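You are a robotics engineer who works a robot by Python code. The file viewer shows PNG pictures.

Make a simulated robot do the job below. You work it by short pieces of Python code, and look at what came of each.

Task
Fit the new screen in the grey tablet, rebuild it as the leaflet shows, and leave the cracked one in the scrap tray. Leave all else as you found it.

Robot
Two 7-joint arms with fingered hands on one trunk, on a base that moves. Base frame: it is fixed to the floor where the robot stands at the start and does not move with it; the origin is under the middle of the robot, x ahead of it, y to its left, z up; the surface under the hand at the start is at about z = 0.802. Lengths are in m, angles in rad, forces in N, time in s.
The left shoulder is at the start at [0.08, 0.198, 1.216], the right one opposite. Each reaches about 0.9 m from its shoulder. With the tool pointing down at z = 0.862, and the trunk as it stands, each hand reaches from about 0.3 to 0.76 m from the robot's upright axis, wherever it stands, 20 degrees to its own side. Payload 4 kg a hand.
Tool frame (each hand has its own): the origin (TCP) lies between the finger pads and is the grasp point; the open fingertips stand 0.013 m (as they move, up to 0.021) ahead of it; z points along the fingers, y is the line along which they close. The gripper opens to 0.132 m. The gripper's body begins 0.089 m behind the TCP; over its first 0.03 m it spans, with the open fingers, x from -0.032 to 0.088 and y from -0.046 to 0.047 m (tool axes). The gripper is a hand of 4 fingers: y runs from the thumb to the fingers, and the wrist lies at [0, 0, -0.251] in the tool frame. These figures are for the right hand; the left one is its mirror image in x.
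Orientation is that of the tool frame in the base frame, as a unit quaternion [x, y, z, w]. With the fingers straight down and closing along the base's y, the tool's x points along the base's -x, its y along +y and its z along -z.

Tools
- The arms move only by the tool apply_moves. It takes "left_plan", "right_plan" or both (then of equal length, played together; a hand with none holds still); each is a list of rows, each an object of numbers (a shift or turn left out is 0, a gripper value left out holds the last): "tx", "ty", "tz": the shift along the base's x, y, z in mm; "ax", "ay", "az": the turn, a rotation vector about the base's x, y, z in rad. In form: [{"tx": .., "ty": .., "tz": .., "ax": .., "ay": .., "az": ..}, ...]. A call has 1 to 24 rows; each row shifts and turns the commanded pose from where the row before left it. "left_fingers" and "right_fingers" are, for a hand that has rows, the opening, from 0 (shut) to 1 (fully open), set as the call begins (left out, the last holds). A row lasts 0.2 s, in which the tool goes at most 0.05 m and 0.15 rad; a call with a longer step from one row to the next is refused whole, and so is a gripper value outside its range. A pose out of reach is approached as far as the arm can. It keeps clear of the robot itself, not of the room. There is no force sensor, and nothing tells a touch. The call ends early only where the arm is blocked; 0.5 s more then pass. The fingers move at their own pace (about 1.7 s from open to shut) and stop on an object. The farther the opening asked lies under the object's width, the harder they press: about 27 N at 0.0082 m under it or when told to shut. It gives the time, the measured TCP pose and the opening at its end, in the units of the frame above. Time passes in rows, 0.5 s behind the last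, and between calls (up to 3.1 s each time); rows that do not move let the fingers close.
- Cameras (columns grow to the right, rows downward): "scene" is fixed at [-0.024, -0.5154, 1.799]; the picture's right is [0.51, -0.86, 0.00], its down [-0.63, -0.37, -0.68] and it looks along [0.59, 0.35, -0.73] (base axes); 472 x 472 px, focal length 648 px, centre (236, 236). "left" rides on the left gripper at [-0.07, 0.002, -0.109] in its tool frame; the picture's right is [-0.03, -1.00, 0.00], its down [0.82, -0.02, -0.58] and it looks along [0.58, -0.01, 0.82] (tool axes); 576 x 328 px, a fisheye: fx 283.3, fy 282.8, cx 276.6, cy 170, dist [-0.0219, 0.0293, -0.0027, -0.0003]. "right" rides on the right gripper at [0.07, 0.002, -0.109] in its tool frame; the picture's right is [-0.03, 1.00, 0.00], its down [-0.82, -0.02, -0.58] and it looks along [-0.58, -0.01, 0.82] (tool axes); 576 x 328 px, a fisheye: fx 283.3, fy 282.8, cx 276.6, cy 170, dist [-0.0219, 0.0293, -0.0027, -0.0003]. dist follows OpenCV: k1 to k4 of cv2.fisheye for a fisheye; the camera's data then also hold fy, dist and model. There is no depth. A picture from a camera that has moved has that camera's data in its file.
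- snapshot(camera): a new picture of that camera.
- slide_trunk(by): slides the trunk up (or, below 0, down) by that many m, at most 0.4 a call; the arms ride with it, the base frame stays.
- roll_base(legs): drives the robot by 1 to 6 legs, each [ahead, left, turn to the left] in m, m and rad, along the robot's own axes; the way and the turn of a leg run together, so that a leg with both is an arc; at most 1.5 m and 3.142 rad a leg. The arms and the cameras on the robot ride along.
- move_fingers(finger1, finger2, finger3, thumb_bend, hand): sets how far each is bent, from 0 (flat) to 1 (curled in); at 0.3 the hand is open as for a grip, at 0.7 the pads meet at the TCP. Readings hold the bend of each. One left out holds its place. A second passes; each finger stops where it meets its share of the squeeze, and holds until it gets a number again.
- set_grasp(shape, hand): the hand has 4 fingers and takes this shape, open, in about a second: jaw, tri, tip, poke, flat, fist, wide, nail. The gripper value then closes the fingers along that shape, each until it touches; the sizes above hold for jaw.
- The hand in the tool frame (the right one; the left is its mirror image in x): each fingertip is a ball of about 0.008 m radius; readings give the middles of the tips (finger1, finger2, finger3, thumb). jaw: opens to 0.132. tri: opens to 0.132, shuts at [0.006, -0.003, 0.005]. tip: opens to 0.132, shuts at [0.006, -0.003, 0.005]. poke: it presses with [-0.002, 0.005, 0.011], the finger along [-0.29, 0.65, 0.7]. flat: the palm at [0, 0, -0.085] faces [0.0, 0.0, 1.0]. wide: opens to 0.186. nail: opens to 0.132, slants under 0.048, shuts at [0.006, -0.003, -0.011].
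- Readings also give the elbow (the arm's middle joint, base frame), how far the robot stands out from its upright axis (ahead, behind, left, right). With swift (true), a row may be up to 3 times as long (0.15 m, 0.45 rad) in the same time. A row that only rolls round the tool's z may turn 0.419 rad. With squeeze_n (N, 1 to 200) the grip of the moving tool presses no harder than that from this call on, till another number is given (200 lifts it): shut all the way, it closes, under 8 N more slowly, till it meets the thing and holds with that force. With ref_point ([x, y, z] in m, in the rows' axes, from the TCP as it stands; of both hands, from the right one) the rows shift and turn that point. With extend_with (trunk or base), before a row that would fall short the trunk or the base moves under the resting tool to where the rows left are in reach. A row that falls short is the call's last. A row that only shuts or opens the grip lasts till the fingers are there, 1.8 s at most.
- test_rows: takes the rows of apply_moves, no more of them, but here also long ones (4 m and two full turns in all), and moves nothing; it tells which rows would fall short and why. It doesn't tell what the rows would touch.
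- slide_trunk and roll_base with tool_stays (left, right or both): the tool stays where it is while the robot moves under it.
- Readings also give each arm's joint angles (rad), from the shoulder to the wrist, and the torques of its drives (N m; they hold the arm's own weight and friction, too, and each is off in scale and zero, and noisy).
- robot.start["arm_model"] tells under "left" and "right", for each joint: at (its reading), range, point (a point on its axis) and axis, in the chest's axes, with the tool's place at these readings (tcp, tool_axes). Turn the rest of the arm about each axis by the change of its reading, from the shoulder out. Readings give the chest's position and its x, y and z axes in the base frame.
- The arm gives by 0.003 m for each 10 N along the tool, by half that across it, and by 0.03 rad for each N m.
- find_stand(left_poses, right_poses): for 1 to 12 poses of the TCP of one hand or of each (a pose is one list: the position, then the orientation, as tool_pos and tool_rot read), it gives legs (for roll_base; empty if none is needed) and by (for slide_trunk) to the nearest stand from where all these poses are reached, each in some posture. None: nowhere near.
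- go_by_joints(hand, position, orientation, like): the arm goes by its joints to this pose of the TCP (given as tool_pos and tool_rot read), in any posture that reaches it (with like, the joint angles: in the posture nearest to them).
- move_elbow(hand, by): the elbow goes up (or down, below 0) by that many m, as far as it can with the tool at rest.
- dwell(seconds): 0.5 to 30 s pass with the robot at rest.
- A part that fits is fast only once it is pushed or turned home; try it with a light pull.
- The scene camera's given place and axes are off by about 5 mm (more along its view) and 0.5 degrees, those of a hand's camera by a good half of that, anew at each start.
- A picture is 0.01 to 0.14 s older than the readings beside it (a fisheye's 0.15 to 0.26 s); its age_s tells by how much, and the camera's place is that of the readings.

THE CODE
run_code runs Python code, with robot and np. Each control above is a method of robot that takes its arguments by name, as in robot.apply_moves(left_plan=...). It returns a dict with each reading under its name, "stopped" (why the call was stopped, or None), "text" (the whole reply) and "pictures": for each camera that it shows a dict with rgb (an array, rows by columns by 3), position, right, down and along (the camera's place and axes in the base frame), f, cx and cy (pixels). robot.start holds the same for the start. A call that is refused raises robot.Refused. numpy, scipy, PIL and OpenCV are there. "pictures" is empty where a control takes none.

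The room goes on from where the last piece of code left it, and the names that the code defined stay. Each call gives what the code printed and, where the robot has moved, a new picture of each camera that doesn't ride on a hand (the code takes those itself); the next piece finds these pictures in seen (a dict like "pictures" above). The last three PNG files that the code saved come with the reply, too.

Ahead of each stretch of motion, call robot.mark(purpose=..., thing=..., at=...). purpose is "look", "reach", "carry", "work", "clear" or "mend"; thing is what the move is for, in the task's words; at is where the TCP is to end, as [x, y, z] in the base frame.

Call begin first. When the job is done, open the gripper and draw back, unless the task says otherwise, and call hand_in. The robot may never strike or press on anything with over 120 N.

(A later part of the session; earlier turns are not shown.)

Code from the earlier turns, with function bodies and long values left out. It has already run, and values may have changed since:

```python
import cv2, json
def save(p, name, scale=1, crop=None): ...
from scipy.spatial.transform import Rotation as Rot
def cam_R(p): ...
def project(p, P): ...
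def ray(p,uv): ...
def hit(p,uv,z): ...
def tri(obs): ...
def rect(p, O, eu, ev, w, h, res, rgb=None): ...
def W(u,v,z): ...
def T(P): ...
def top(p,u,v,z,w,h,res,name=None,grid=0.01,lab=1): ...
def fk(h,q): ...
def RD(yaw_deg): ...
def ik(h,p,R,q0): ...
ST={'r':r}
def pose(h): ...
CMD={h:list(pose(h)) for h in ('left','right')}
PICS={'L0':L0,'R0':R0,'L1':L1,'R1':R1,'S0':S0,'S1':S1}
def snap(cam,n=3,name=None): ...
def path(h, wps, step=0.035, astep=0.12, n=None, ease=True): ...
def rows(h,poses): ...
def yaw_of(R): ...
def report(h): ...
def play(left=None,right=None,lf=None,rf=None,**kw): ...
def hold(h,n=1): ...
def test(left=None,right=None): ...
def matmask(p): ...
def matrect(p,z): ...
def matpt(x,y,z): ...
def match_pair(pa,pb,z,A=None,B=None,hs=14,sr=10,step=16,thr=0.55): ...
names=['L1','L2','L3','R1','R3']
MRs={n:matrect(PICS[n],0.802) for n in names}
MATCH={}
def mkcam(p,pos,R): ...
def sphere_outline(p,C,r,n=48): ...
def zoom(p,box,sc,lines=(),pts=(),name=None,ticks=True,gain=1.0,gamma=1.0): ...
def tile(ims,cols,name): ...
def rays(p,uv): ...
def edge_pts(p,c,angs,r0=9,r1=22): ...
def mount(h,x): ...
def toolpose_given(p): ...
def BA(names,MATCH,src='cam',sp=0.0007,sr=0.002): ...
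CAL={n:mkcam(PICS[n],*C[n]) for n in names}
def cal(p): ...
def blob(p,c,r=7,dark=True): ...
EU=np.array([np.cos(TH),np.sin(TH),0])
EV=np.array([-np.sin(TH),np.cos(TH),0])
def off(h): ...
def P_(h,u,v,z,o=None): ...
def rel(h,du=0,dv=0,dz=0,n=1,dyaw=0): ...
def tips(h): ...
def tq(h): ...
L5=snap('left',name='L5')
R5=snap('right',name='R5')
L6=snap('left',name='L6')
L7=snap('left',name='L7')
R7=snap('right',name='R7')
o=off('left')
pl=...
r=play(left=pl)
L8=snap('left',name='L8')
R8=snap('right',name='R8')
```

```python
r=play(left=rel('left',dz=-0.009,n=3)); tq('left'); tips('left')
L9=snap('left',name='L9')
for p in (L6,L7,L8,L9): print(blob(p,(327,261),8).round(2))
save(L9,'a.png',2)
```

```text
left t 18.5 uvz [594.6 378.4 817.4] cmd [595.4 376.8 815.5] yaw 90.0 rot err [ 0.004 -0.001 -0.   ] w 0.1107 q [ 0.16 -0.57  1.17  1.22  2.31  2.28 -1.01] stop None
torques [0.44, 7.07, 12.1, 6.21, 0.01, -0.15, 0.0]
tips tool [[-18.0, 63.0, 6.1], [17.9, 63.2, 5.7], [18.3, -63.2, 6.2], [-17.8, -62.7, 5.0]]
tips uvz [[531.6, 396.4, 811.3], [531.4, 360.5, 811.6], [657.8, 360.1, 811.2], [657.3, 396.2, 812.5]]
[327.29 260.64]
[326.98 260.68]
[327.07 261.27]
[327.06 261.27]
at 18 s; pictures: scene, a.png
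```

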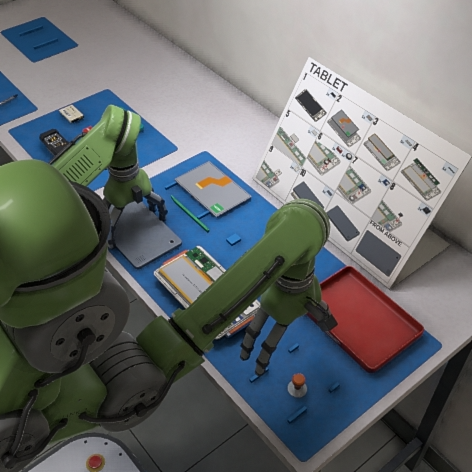

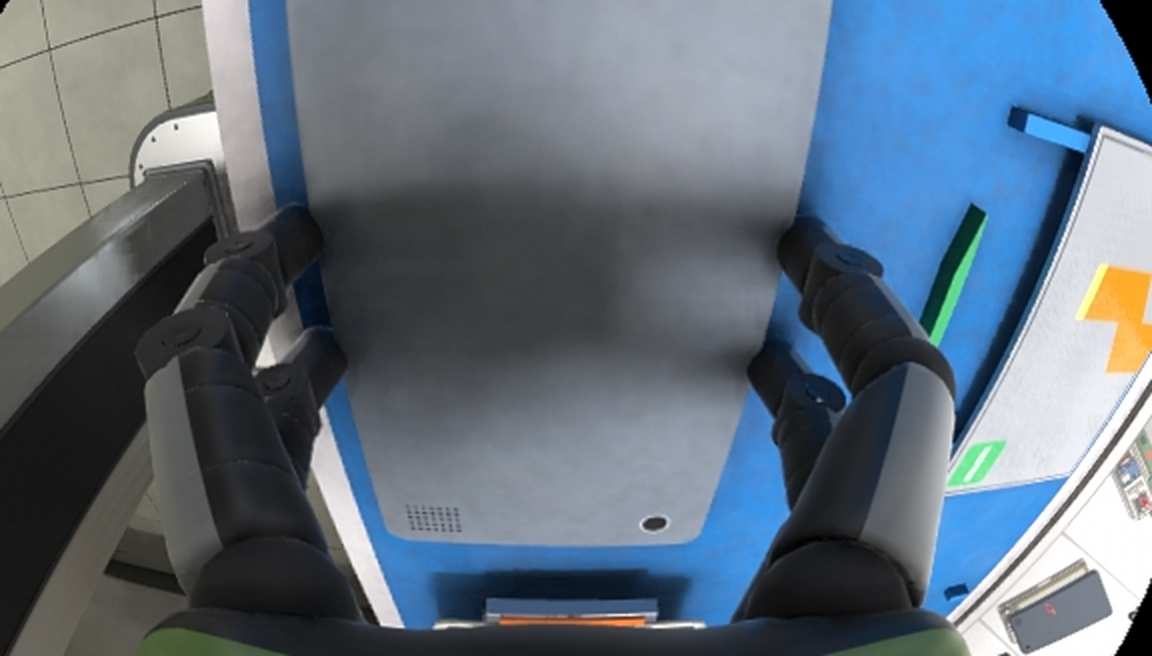

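```python
r=play(left=rel('left',dz=-0.0013,n=1)); tq('left')
La=snap('left',name='La'); print(blob(La,(327,261),8).round(2))
robot.mark(purpose='clear',thing='back cover',at=list(W(0.596,0.3785,0.88)))
r=play(left=hold('left',1),lf=1.0)
Lb=snap('left',name='Lb'); print(blob(Lb,(327,261),8).round(2))
save(Lb,'a.png',2)
```

```text
left t 19.0 uvz [595.  378.1 815.6] cmd [595.4 376.8 814.2] yaw 90.0 rot err [ 0.004 -0.001 -0.   ] w 0.1107 q [ 0.16 -0.57  1.17  1.22  2.31  2.28 -1.01] stop None
torques [0.55, 5.71, 11.86, 6.72, -0.03, -0.11, -0.05]
[327.05 261.27]
left t 20.4 uvz [595.  378.2 815.7] cmd [595.4 376.8 814.2] yaw 90.0 rot err [ 0.004 -0.001 -0.   ] w 0.131 q [ 0.16 -0.57  1.17  1.22  2.31  2.28 -1.01] stop None
[326.75 260.1 ]
at 20 s; pictures: scene, a.png
```

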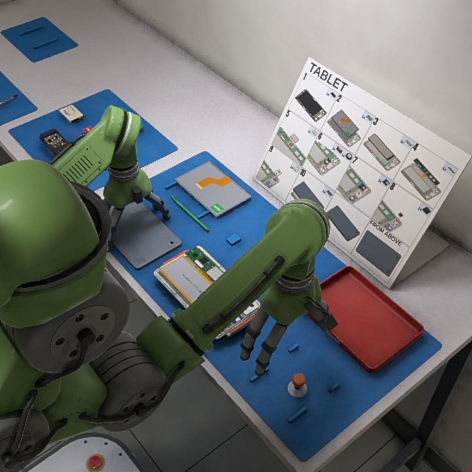

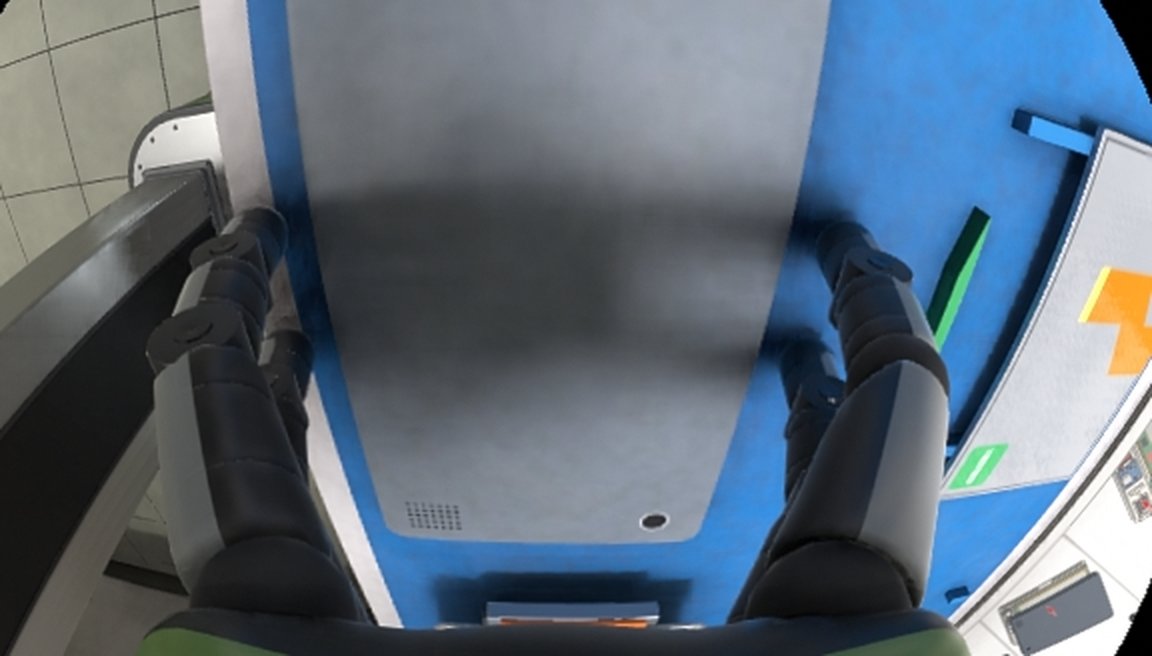

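```python
COVER_REST=dict(cmd=(CMD['left'][0].copy(),CMD['left'][1]),pic=Lb)
pl=path('left',[(P_('left',0.595,0.378,0.85),None),(P_('left',0.60,0.30,0.90),None)],n=6)
pr=path('right',[(P_('right',0.625,0.05,0.885),RD(90))],n=6)
robot.mark(purpose='reach',thing='camera bracket',at=list(W(0.625,0.05,0.885)))
r=play(left=pl,right=pr)
Lc=snap('left',5,name='Lc'); Rc=snap('right',5,name='Rc')
save(Lc,'a.png',2); save(Rc,'b.png',2)
top(cal(Rc),0.607,0.135,0.834,0.22,0.13,0.00016,'c.png',0.01)
```

```text
left t 22.1 uvz [600.8 301.1 899.7] cmd [600.4 298.6 898.5] yaw 90.0 rot err [ 0.007 -0.    -0.   ] w 0.1311 q [-0.07 -0.65  1.45  1.18  2.06  2.61 -1.02] stop None
right t 22.1 uvz [623.1  48.8 886.4] cmd [624.4  51.1 883. ] yaw 90.2 rot err [0.    0.    0.004] w 0.1322 q [-0.33 -0.46  1.33  1.08  2.13  2.54 -0.67] stop None
at 22 s; pictures: scene, a.png, b.png, c.png
```

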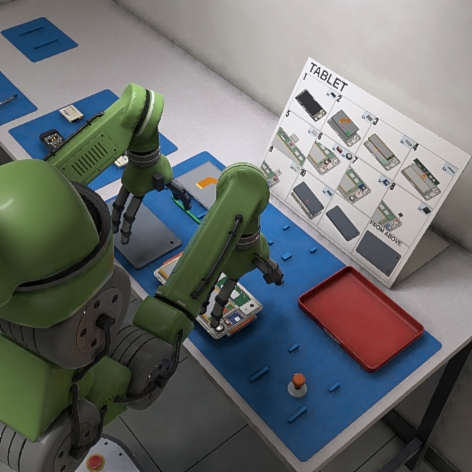

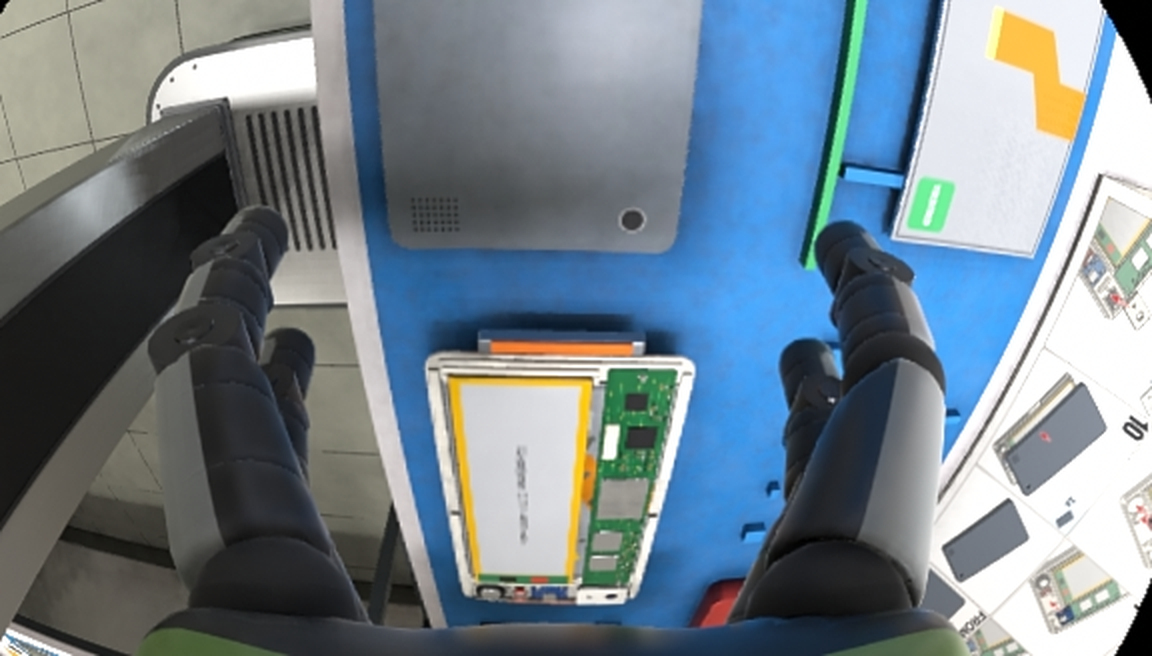

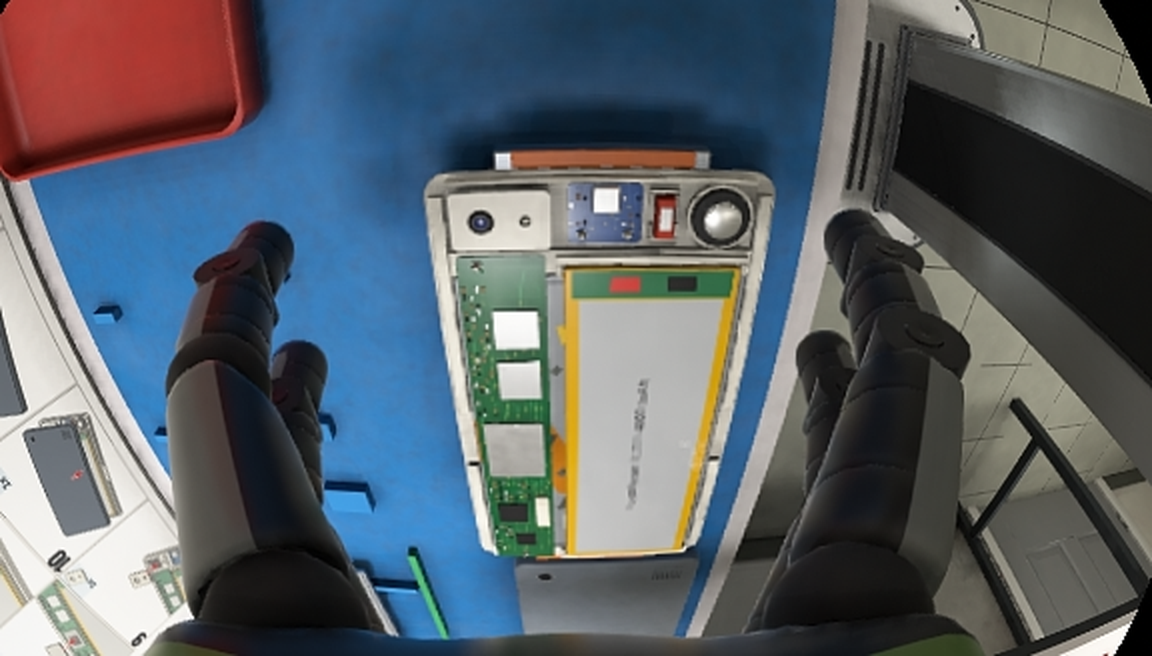

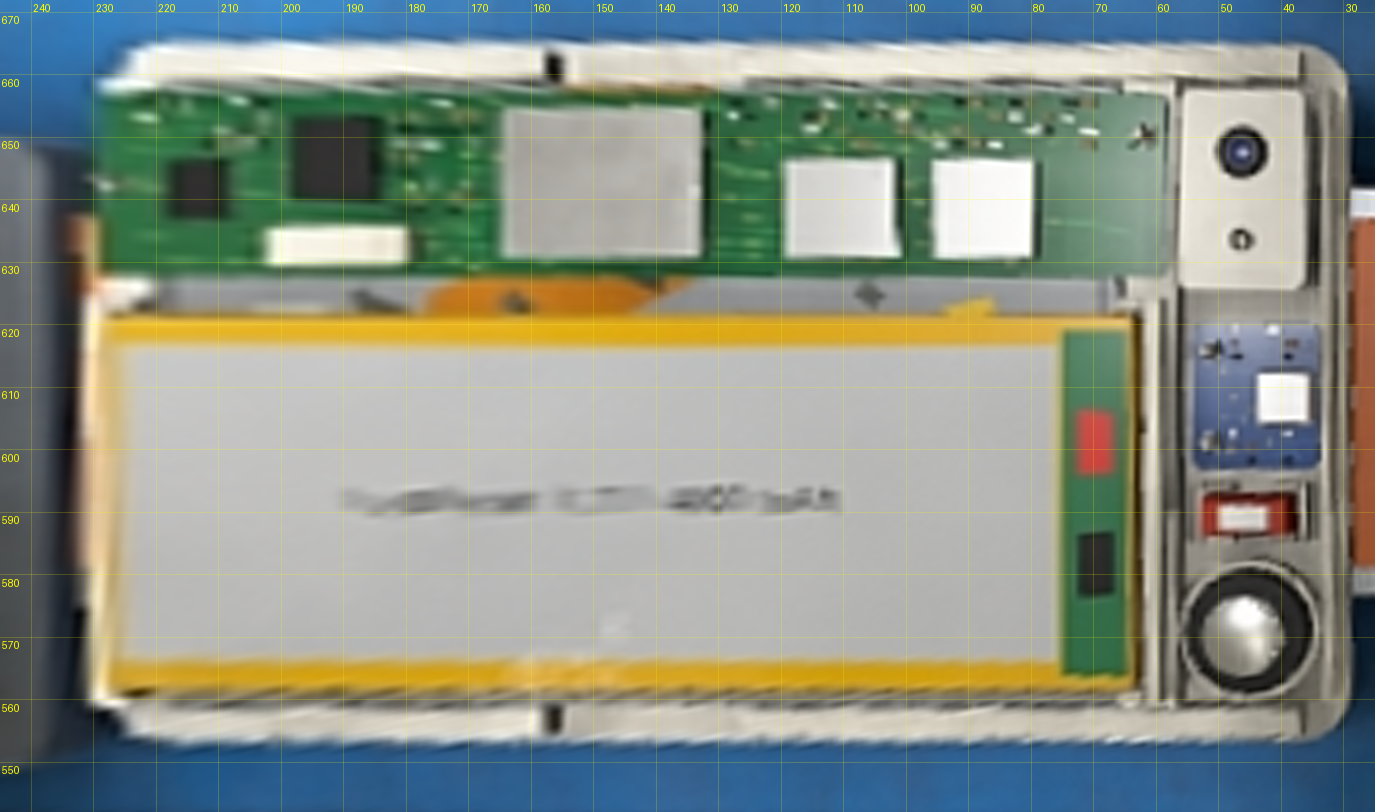

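```python
import time
t0=time.time()
def add_matches(new,old):
    for n in new:
        CAL[n]=cal(PICS[n])
    for n in set(new+old): MRs[n]=matrect(CAL[n],0.8027)
    done=list(old)
    for n in new:
        for o in done:
            m=match_pair(CAL[o],CAL[n],0.8027,MRs[o],MRs[n],sr=4,step=18,thr=0.55)
            if len(m)>=4:
                MATCH[o,n]=m; d=np.array([x[2:5] for x in m]); print(o,n,len(m),np.median(d,0).round(2),d.std(0).round(2))
        done.append(n)
new=['L4','Lb','R8','Lc','Rc']
add_matches(new,names); names=names+new
print(time.time()-t0)
XB,(MNT,C,Tl)=BA(names,MATCH,'tool',sp=0.0005,sr=0.0015)
CAL={n:mkcam(PICS[n],*C[n]) for n in names}
print(time.time()-t0)
```

```text
L1 L4 19 [ 0.71  1.62 -0.99] [0.07 0.44 0.71]
L2 L4 16 [ 0.6   1.5  -1.47] [0.07 0.61 0.65]
L3 L4 55 [ 0.79  1.08 -0.93] [0.08 0.5  0.52]
R1 L4 9 [ 0.66  1.29 -0.63] [0.07 0.41 0.95]
R3 L4 10 [ 0.61  1.23 -0.77] [0.06 0.5  0.29]
L1 Lb 10 [ 0.81 -1.1   0.49] [0.11 0.26 0.58]
R1 Lb 9 [ 0.8  -1.4   1.46] [0.02 0.22 0.32]
L1 R8 31 [ 0.68  1.9  -0.27] [0.09 0.85 0.28]
L2 R8 20 [ 0.68  1.87 -0.17] [0.06 0.46 0.44]
L3 R8 30 [ 0.69  1.71 -0.26] [0.07 0.81 0.41]
R1 R8 58 [ 0.83  1.42 -0.34] [0.07 0.76 0.36]
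R3 R8 88 [ 0.91  1.08 -0.33] [0.04 0.74 0.29]
L4 R8 7 [0.67 0.08 0.25] [0.05 1.02 0.27]
L1 Lc 24 [ 0.71 -0.71  1.55] [0.05 0.93 0.28]
L2 Lc 13 [ 0.71 -0.73  1.56] [0.08 1.15 0.44]
L3 Lc 19 [ 0.72 -1.05  1.73] [0.08 0.58 0.72]
R1 Lc 20 [ 0.68 -1.28  1.5 ] [0.06 0.7  0.7 ]
R3 Lc 17 [ 0.71 -1.03  1.69] [0.08 0.85 0.37]
L4 Lc 4 [ 0.64 -1.94  2.9 ] [0.04 0.56 0.36]
Lb Lc 8 [0.83 1.74 2.08] [0.11 0.28 1.03]
R8 Lc 11 [ 0.76 -3.24  2.01] [0.05 0.34 0.18]
L1 Rc 33 [ 0.79  1.85 -1.54] [0.11 0.39 0.32]
L2 Rc 29 [ 0.76  1.84 -1.2 ] [0.11 0.25 0.37]
L3 Rc 24 [ 0.72  1.79 -1.12] [0.09 0.33 0.39]
R1 Rc 26 [ 0.77  1.84 -1.43] [0.09 0.41 0.3 ]
R3 Rc 25 [ 0.75  2.03 -1.55] [0.09 0.42 0.46]
L4 Rc 10 [0.63 0.15 0.78] [0.06 0.45 1.03]
R8 Rc 28 [ 0.76 -0.43 -1.27] [0.09 0.68 0.74]
Lc Rc 23 [ 0.71  2.53 -2.97] [0.08 1.14 0.48]
2.3980820178985596
tool cost 1257.3212270930624 2500
left [-3.1 -0.6 -2.9 -6.7  5.   0.9] [0.2 0.2 0.3 0.9 0.9 0.7]
right [ 1.7 -1.7 -2.6  3.2  0.8 -2.5] [0.2 0.2 0.3 1.  1.1 0.8]
plane,ball [ 0.02  1.67 -1.08  0.27] [0.36 0.77 0.77 0.14]
  L1 [ 0.7 -0.6 -0.1 -0.5  1.6 -0.9]
  L2 [-0.7 -0.7 -0.   0.2  0.1 -0.8]
  L3 [-0.  -0.4 -0.5 -0.2 -0.4  0.8]
  R1 [ 0.6 -0.1 -0.3 -0.9 -2.5 -1.8]
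  R3 [ 0.1 -0.5 -0.9 -0.8  0.8  1.2]
  L4 [-0.1  0.5 -0.4  2.7  2.3 -0.1]
  Lb [-0.4 -0.8 -0.  -1.1 -0.3 -0.4]
  R8 [-0.1  0.1  0.7  0.4 -0.4  0.9]
  Lc [ 0.6  0.9  1.5 -1.5 -1.9  0.7]
  Rc [-0.6  1.4 -0.  -1.5  0.8  0.9]
4.536902666091919
at 22 s; pictures: none, as the robot has not moved
```

```python
def patch(p,u0,u1,v0,v1,z,res=0.0003):
    return rect(p,W((u0+u1)/2,(v0+v1)/2,z),-EV,-EU,v1-v0,u1-u0,res).astype(np.float32)
def hp(x,s=6,lo=1.0):
    return cv2.GaussianBlur(x,(0,0),lo)-cv2.GaussianBlur(x,(0,0),s)
def sweep(pa,pb,box,zs):
    sc=[]
    for z in zs:
        a=hp(patch(pa,*box,z)); b=hp(patch(pb,*box,z)); sc.append((a*b).sum()/np.sqrt((a*a).sum()*(b*b).sum()))
    i=int(np.argmax(sc)); return round(zs[i]*1000,2),round(float(sc[i]),2)
zs=np.arange(0.820,0.842,0.0002)
B={'batt text':(0.586,0.598,0.105,0.195),'batt tabs':(0.572,0.610,0.066,0.078),'chips L':(0.634,0.656,0.182,0.222),'conn':(0.629,0.638,0.176,0.206),'shield':(0.633,0.653,0.128,0.169),'cans':(0.632,0.646,0.076,0.122),'pcb':(0.648,0.656,0.06,0.128),'screen':(0.6225,0.6265,0.08,0.2),'bracket':(0.628,0.655,0.04,0.053),'usb':(0.598,0.619,0.036,0.053)}
for k,b in B.items(): print(k,sweep(CAL['Lc'],CAL['Rc'],b,zs),sweep(CAL['R8'],CAL['Rc'],b,zs),sweep(CAL['R8'],CAL['Lc'],b,zs))
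tile([top(CAL[n],0.607,0.135,0.834,0.22,0.125,0.00016,None,0.01) for n in ('Lc','Rc')],1,'a.png')
zoom(CAL['Lc'],(205,168,355,312),8,name='b.png')
zoom(CAL['Rc'],(205,70,395,290),6,name='c.png')
```

```text
batt text (np.float64(835.0), 0.79) (np.float64(834.0), 0.77) (np.float64(835.2), 0.74)
batt tabs (np.float64(835.0), 0.76) (np.float64(834.6), 0.88) (np.float64(835.0), 0.87)
chips L (np.float64(832.6), 0.83) (np.float64(832.4), 0.76) (np.float64(832.6), 0.65)
conn (np.float64(834.2), 0.93) (np.float64(833.8), 0.92) (np.float64(834.2), 0.85)
shield (np.float64(834.2), 0.51) (np.float64(834.2), 0.71) (np.float64(834.4), 0.57)
cans (np.float64(834.0), 0.57) (np.float64(834.0), 0.75) (np.float64(834.0), 0.69)
pcb (np.float64(832.8), 0.42) (np.float64(833.0), 0.55) (np.float64(832.8), 0.52)
screen (np.float64(831.4), 0.89) (np.float64(831.2), 0.76) (np.float64(831.6), 0.82)
bracket (np.float64(834.4), 0.66) (np.float64(834.4), 0.86) (np.float64(834.4), 0.78)
usb (np.float64(832.2), 0.32) (np.float64(831.8), 0.7) (np.float64(831.2), 0.52)
at 22 s; pictures: a.png, b.png, c.png
```

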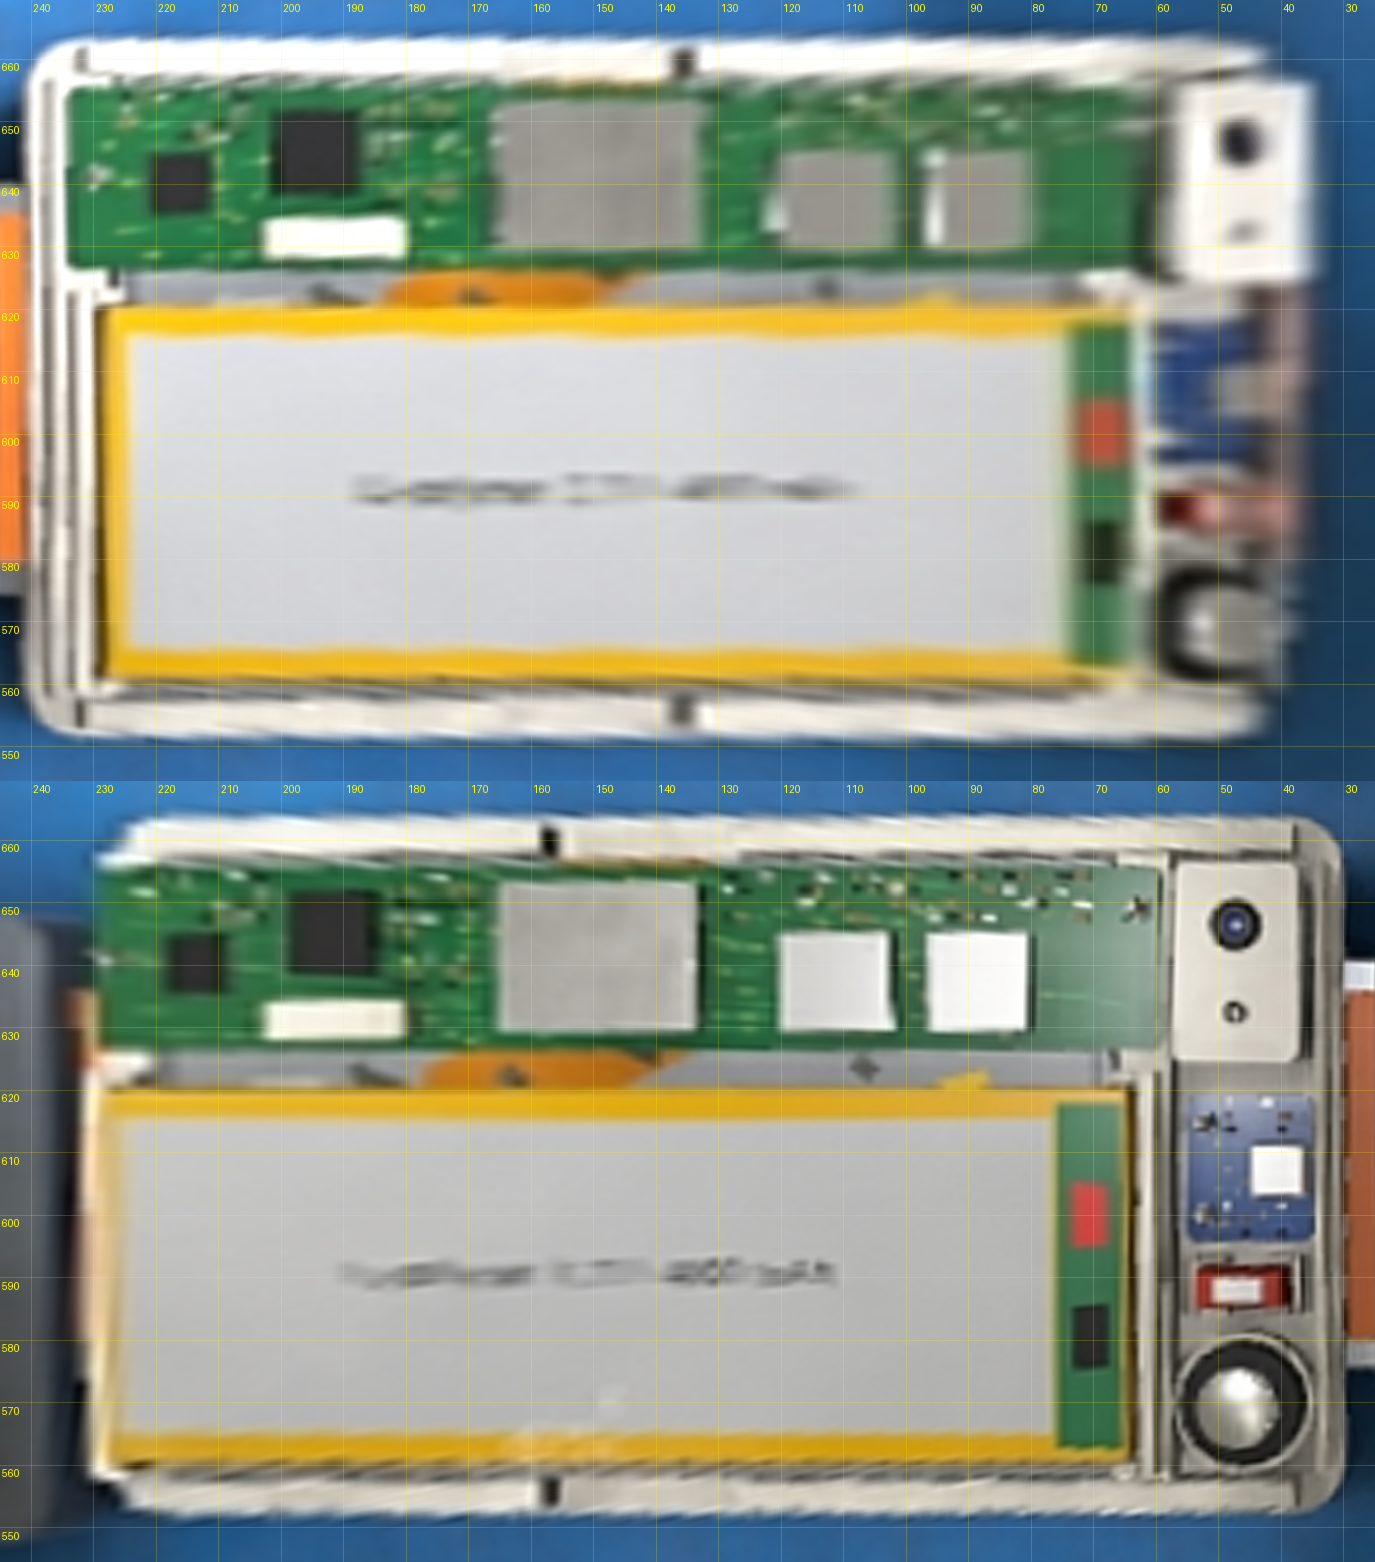

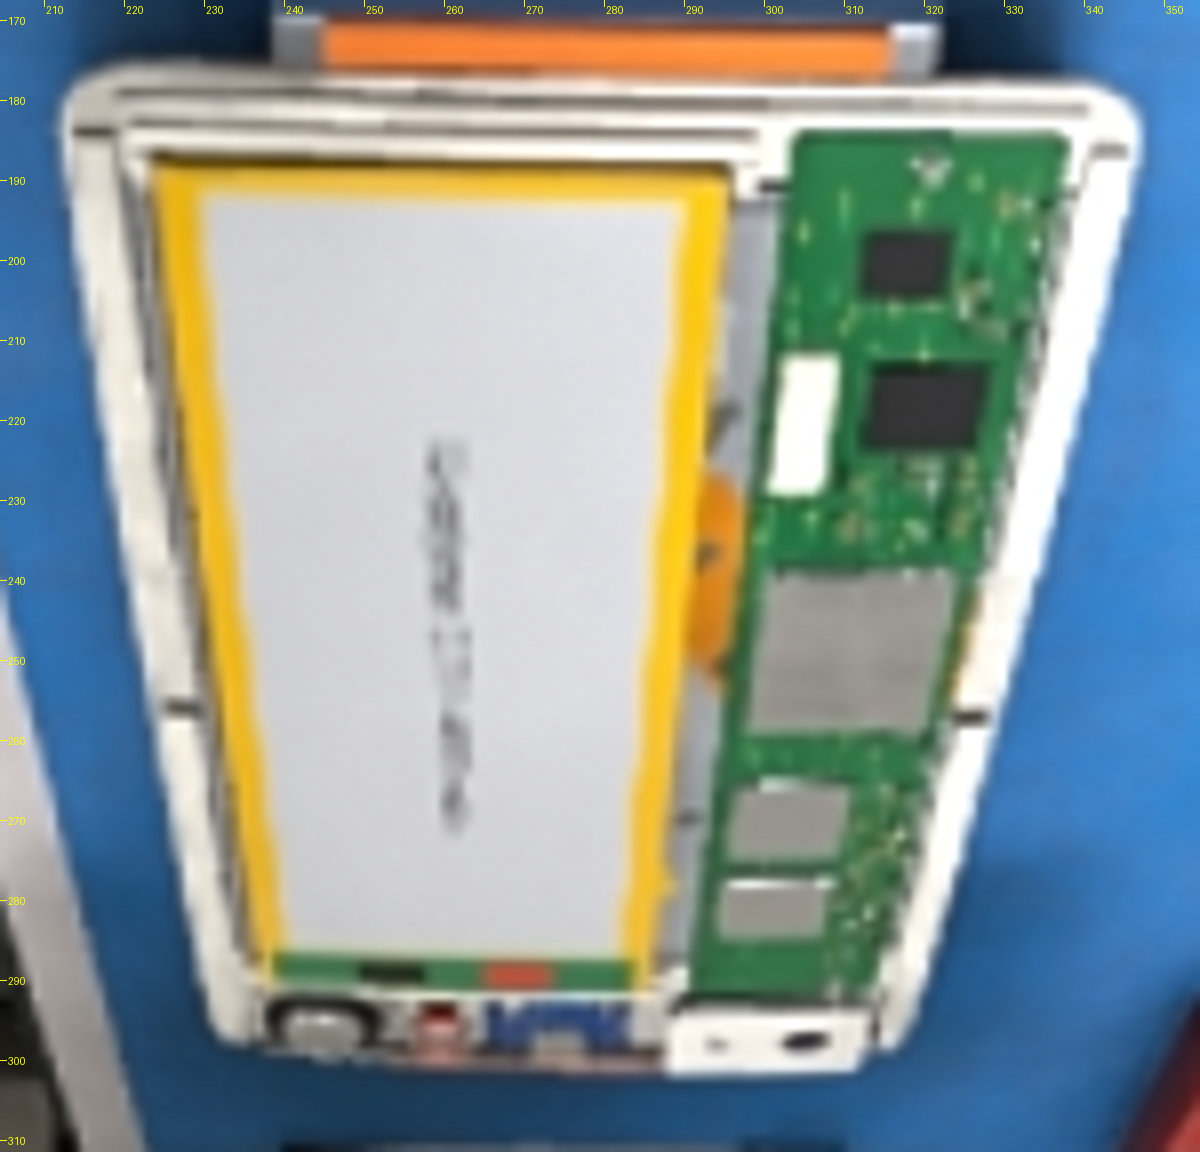

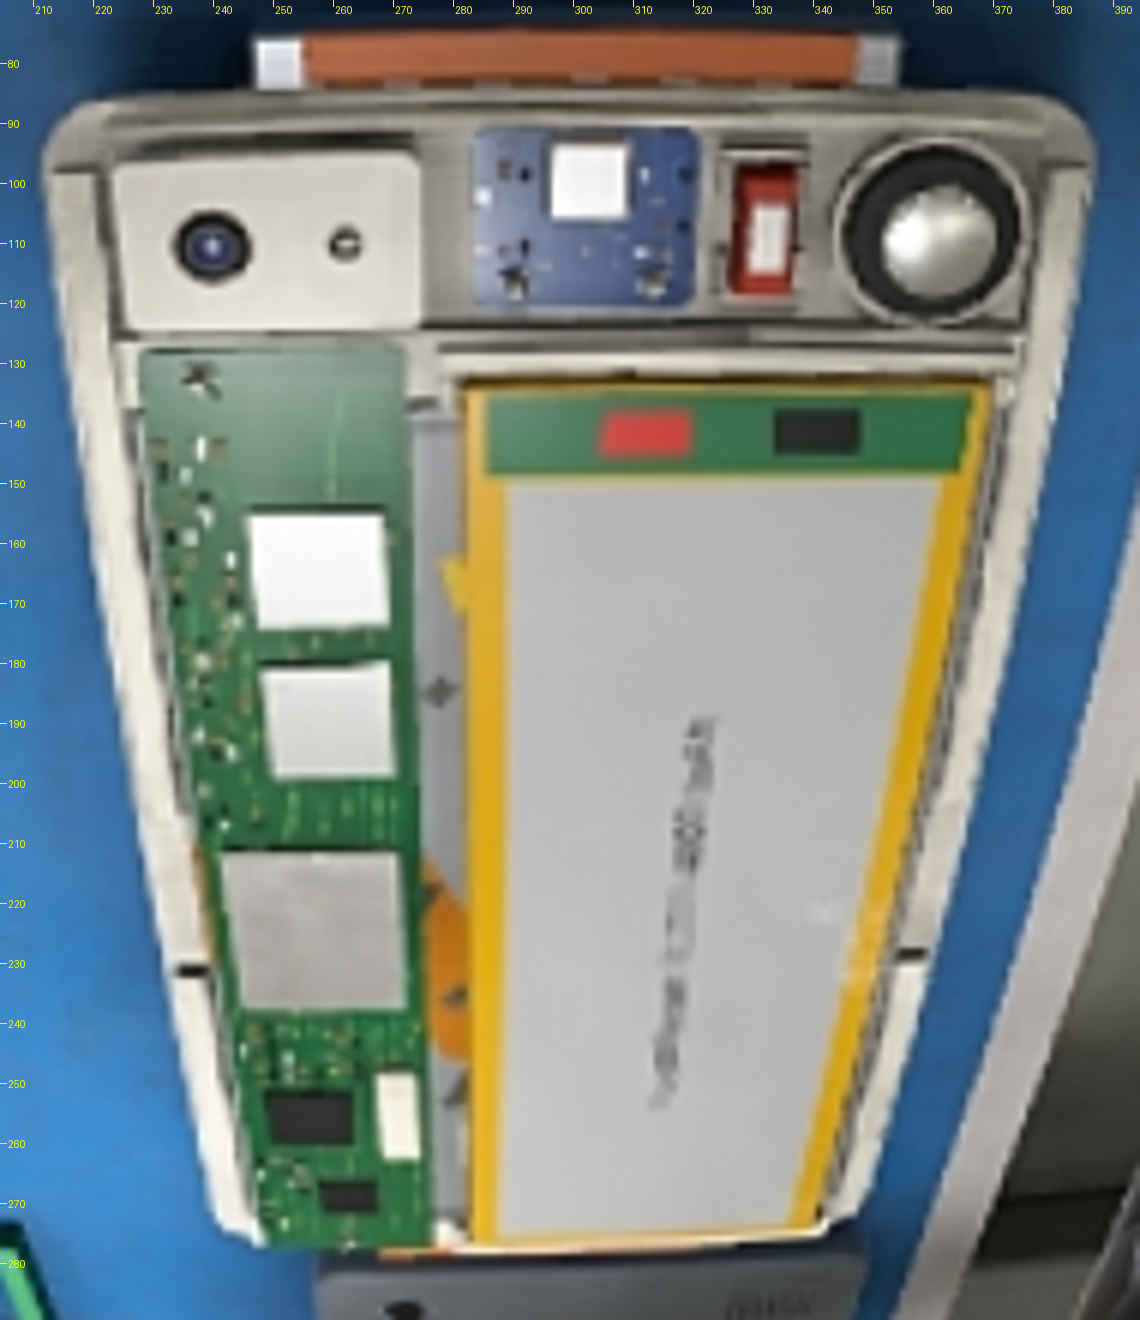

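```python
robot.mark(purpose='reach',thing='main board',at=list(W(0.641,0.147,0.85)))
r=robot.set_grasp(shape='nail',hand='right'); ST['r']=r; print(r['text'])
Rd=snap('right',name='Rd'); save(Rd,'a.png',2)
```

```text
time: 23.0
left_tool_pos: [0.6683, 0.0699, 0.8996]
left_tool_rot: [-0.569, 0.823, 0.001, 0.002]
left_grip_width: 0.1311
left_shape: jaw
left_bend: [0.3, 0.3, 0.3, 0.31]
left_fingertips: [[-0.0178, 0.0745, 0.0055], [0.0188, 0.0736, 0.0056], [0.0178, -0.0741, 0.0057], [-0.0178, -0.0745, 0.0045]]
left_joint angles: [-0.065, -0.654, 1.45, 1.183, 2.066, 2.608, -1.025]
left_joint torques: [0.14, 6.32, 12.6, 6.12, -0.03, -0.09, -0.04]
left_elbow: [0.3935, 0.1871, 1.0661]
right_tool_pos: [0.5998, -0.1743, 0.8865]
right_tool_rot: [-0.57, 0.821, 0.0, 0.001]
right_grip_width: 0.1322
right_shape: nail
right_bend: [0.3, 0.3, 0.3, 0.3]
right_fingertips: [[0.0176, 0.0737, 0.0054], [-0.0182, 0.0735, 0.0047], [-0.0181, -0.0739, 0.0052], [0.0182, -0.0732, 0.0049]]
right_joint angles: [-0.332, -0.463, 1.328, 1.086, 2.129, 2.536, -0.665]
right_joint torques: [0.57, 6.81, 12.46, 6.34, -0.12, -0.21, 0.08]
right_elbow: [0.3008, -0.1713, 1.0577]
trunk travel left (down, up): [-0.7, 0.14]
robot x, y, heading: [0.2166, 0.0422, -0.339]
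stands out: [0.518, 0.275, 0.275, 0.292]
chest position: [0.2161, 0.0443, 1.2916]
chest axes: [[0.9418, -0.3361, -0.0014], [0.3361, 0.9418, -0.0002], [0.0014, -0.0003, 1.0]]
at 23 s; pictures: scene, a.png
```

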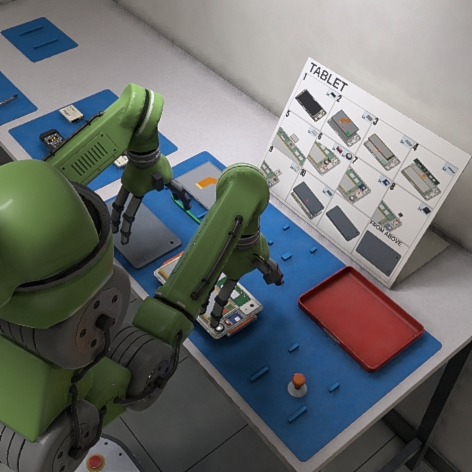

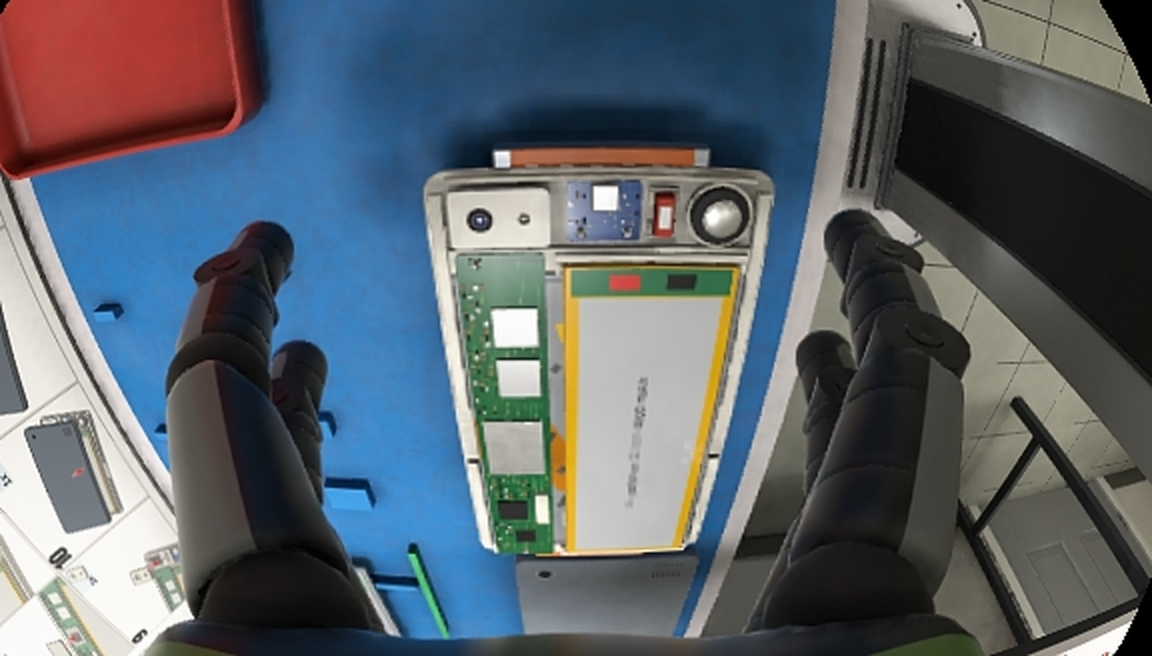

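```python
PICS['Rc']=Rd; 
pr=path('right',[(P_('right',0.638,0.1525,0.866),RD(90))],n=7); pr+=[pr[-1]]*2
r=play(right=pr,rf=0.29); tips('right'); print(r['right_bend'])
Re=snap('right',name='Re'); Le=snap('left',name='Le')
save(Re,'a.png',2); zoom(Re,(190,90,380,290),6,name='b.png',gamma=0.7); zoom(Le,(230,190,380,328),7,name='c.png',gamma=0.8)
```

```text
right t 25.7 uvz [637.5 153.3 863. ] cmd [639.7 154.8 862.5] yaw 90.2 rot err [ 0.002 -0.001  0.004] w 0.0376 q [-0.54 -0.13  1.06  0.98  2.21  2.43 -0.37] stop None
tips tool [[17.8, 26.7, -11.6], [-18.0, 26.1, -11.4], [-17.6, -26.7, -11.7], [17.9, -27.1, -10.0]]
tips uvz [[610.9, 135.4, 874.5], [611.3, 171.2, 874.4], [664.2, 171.0, 874.8], [664.7, 135.5, 873.0]]
[0.63, 0.63, 0.63, 0.48]
at 26 s; pictures: scene, a.png, b.png, c.png
```

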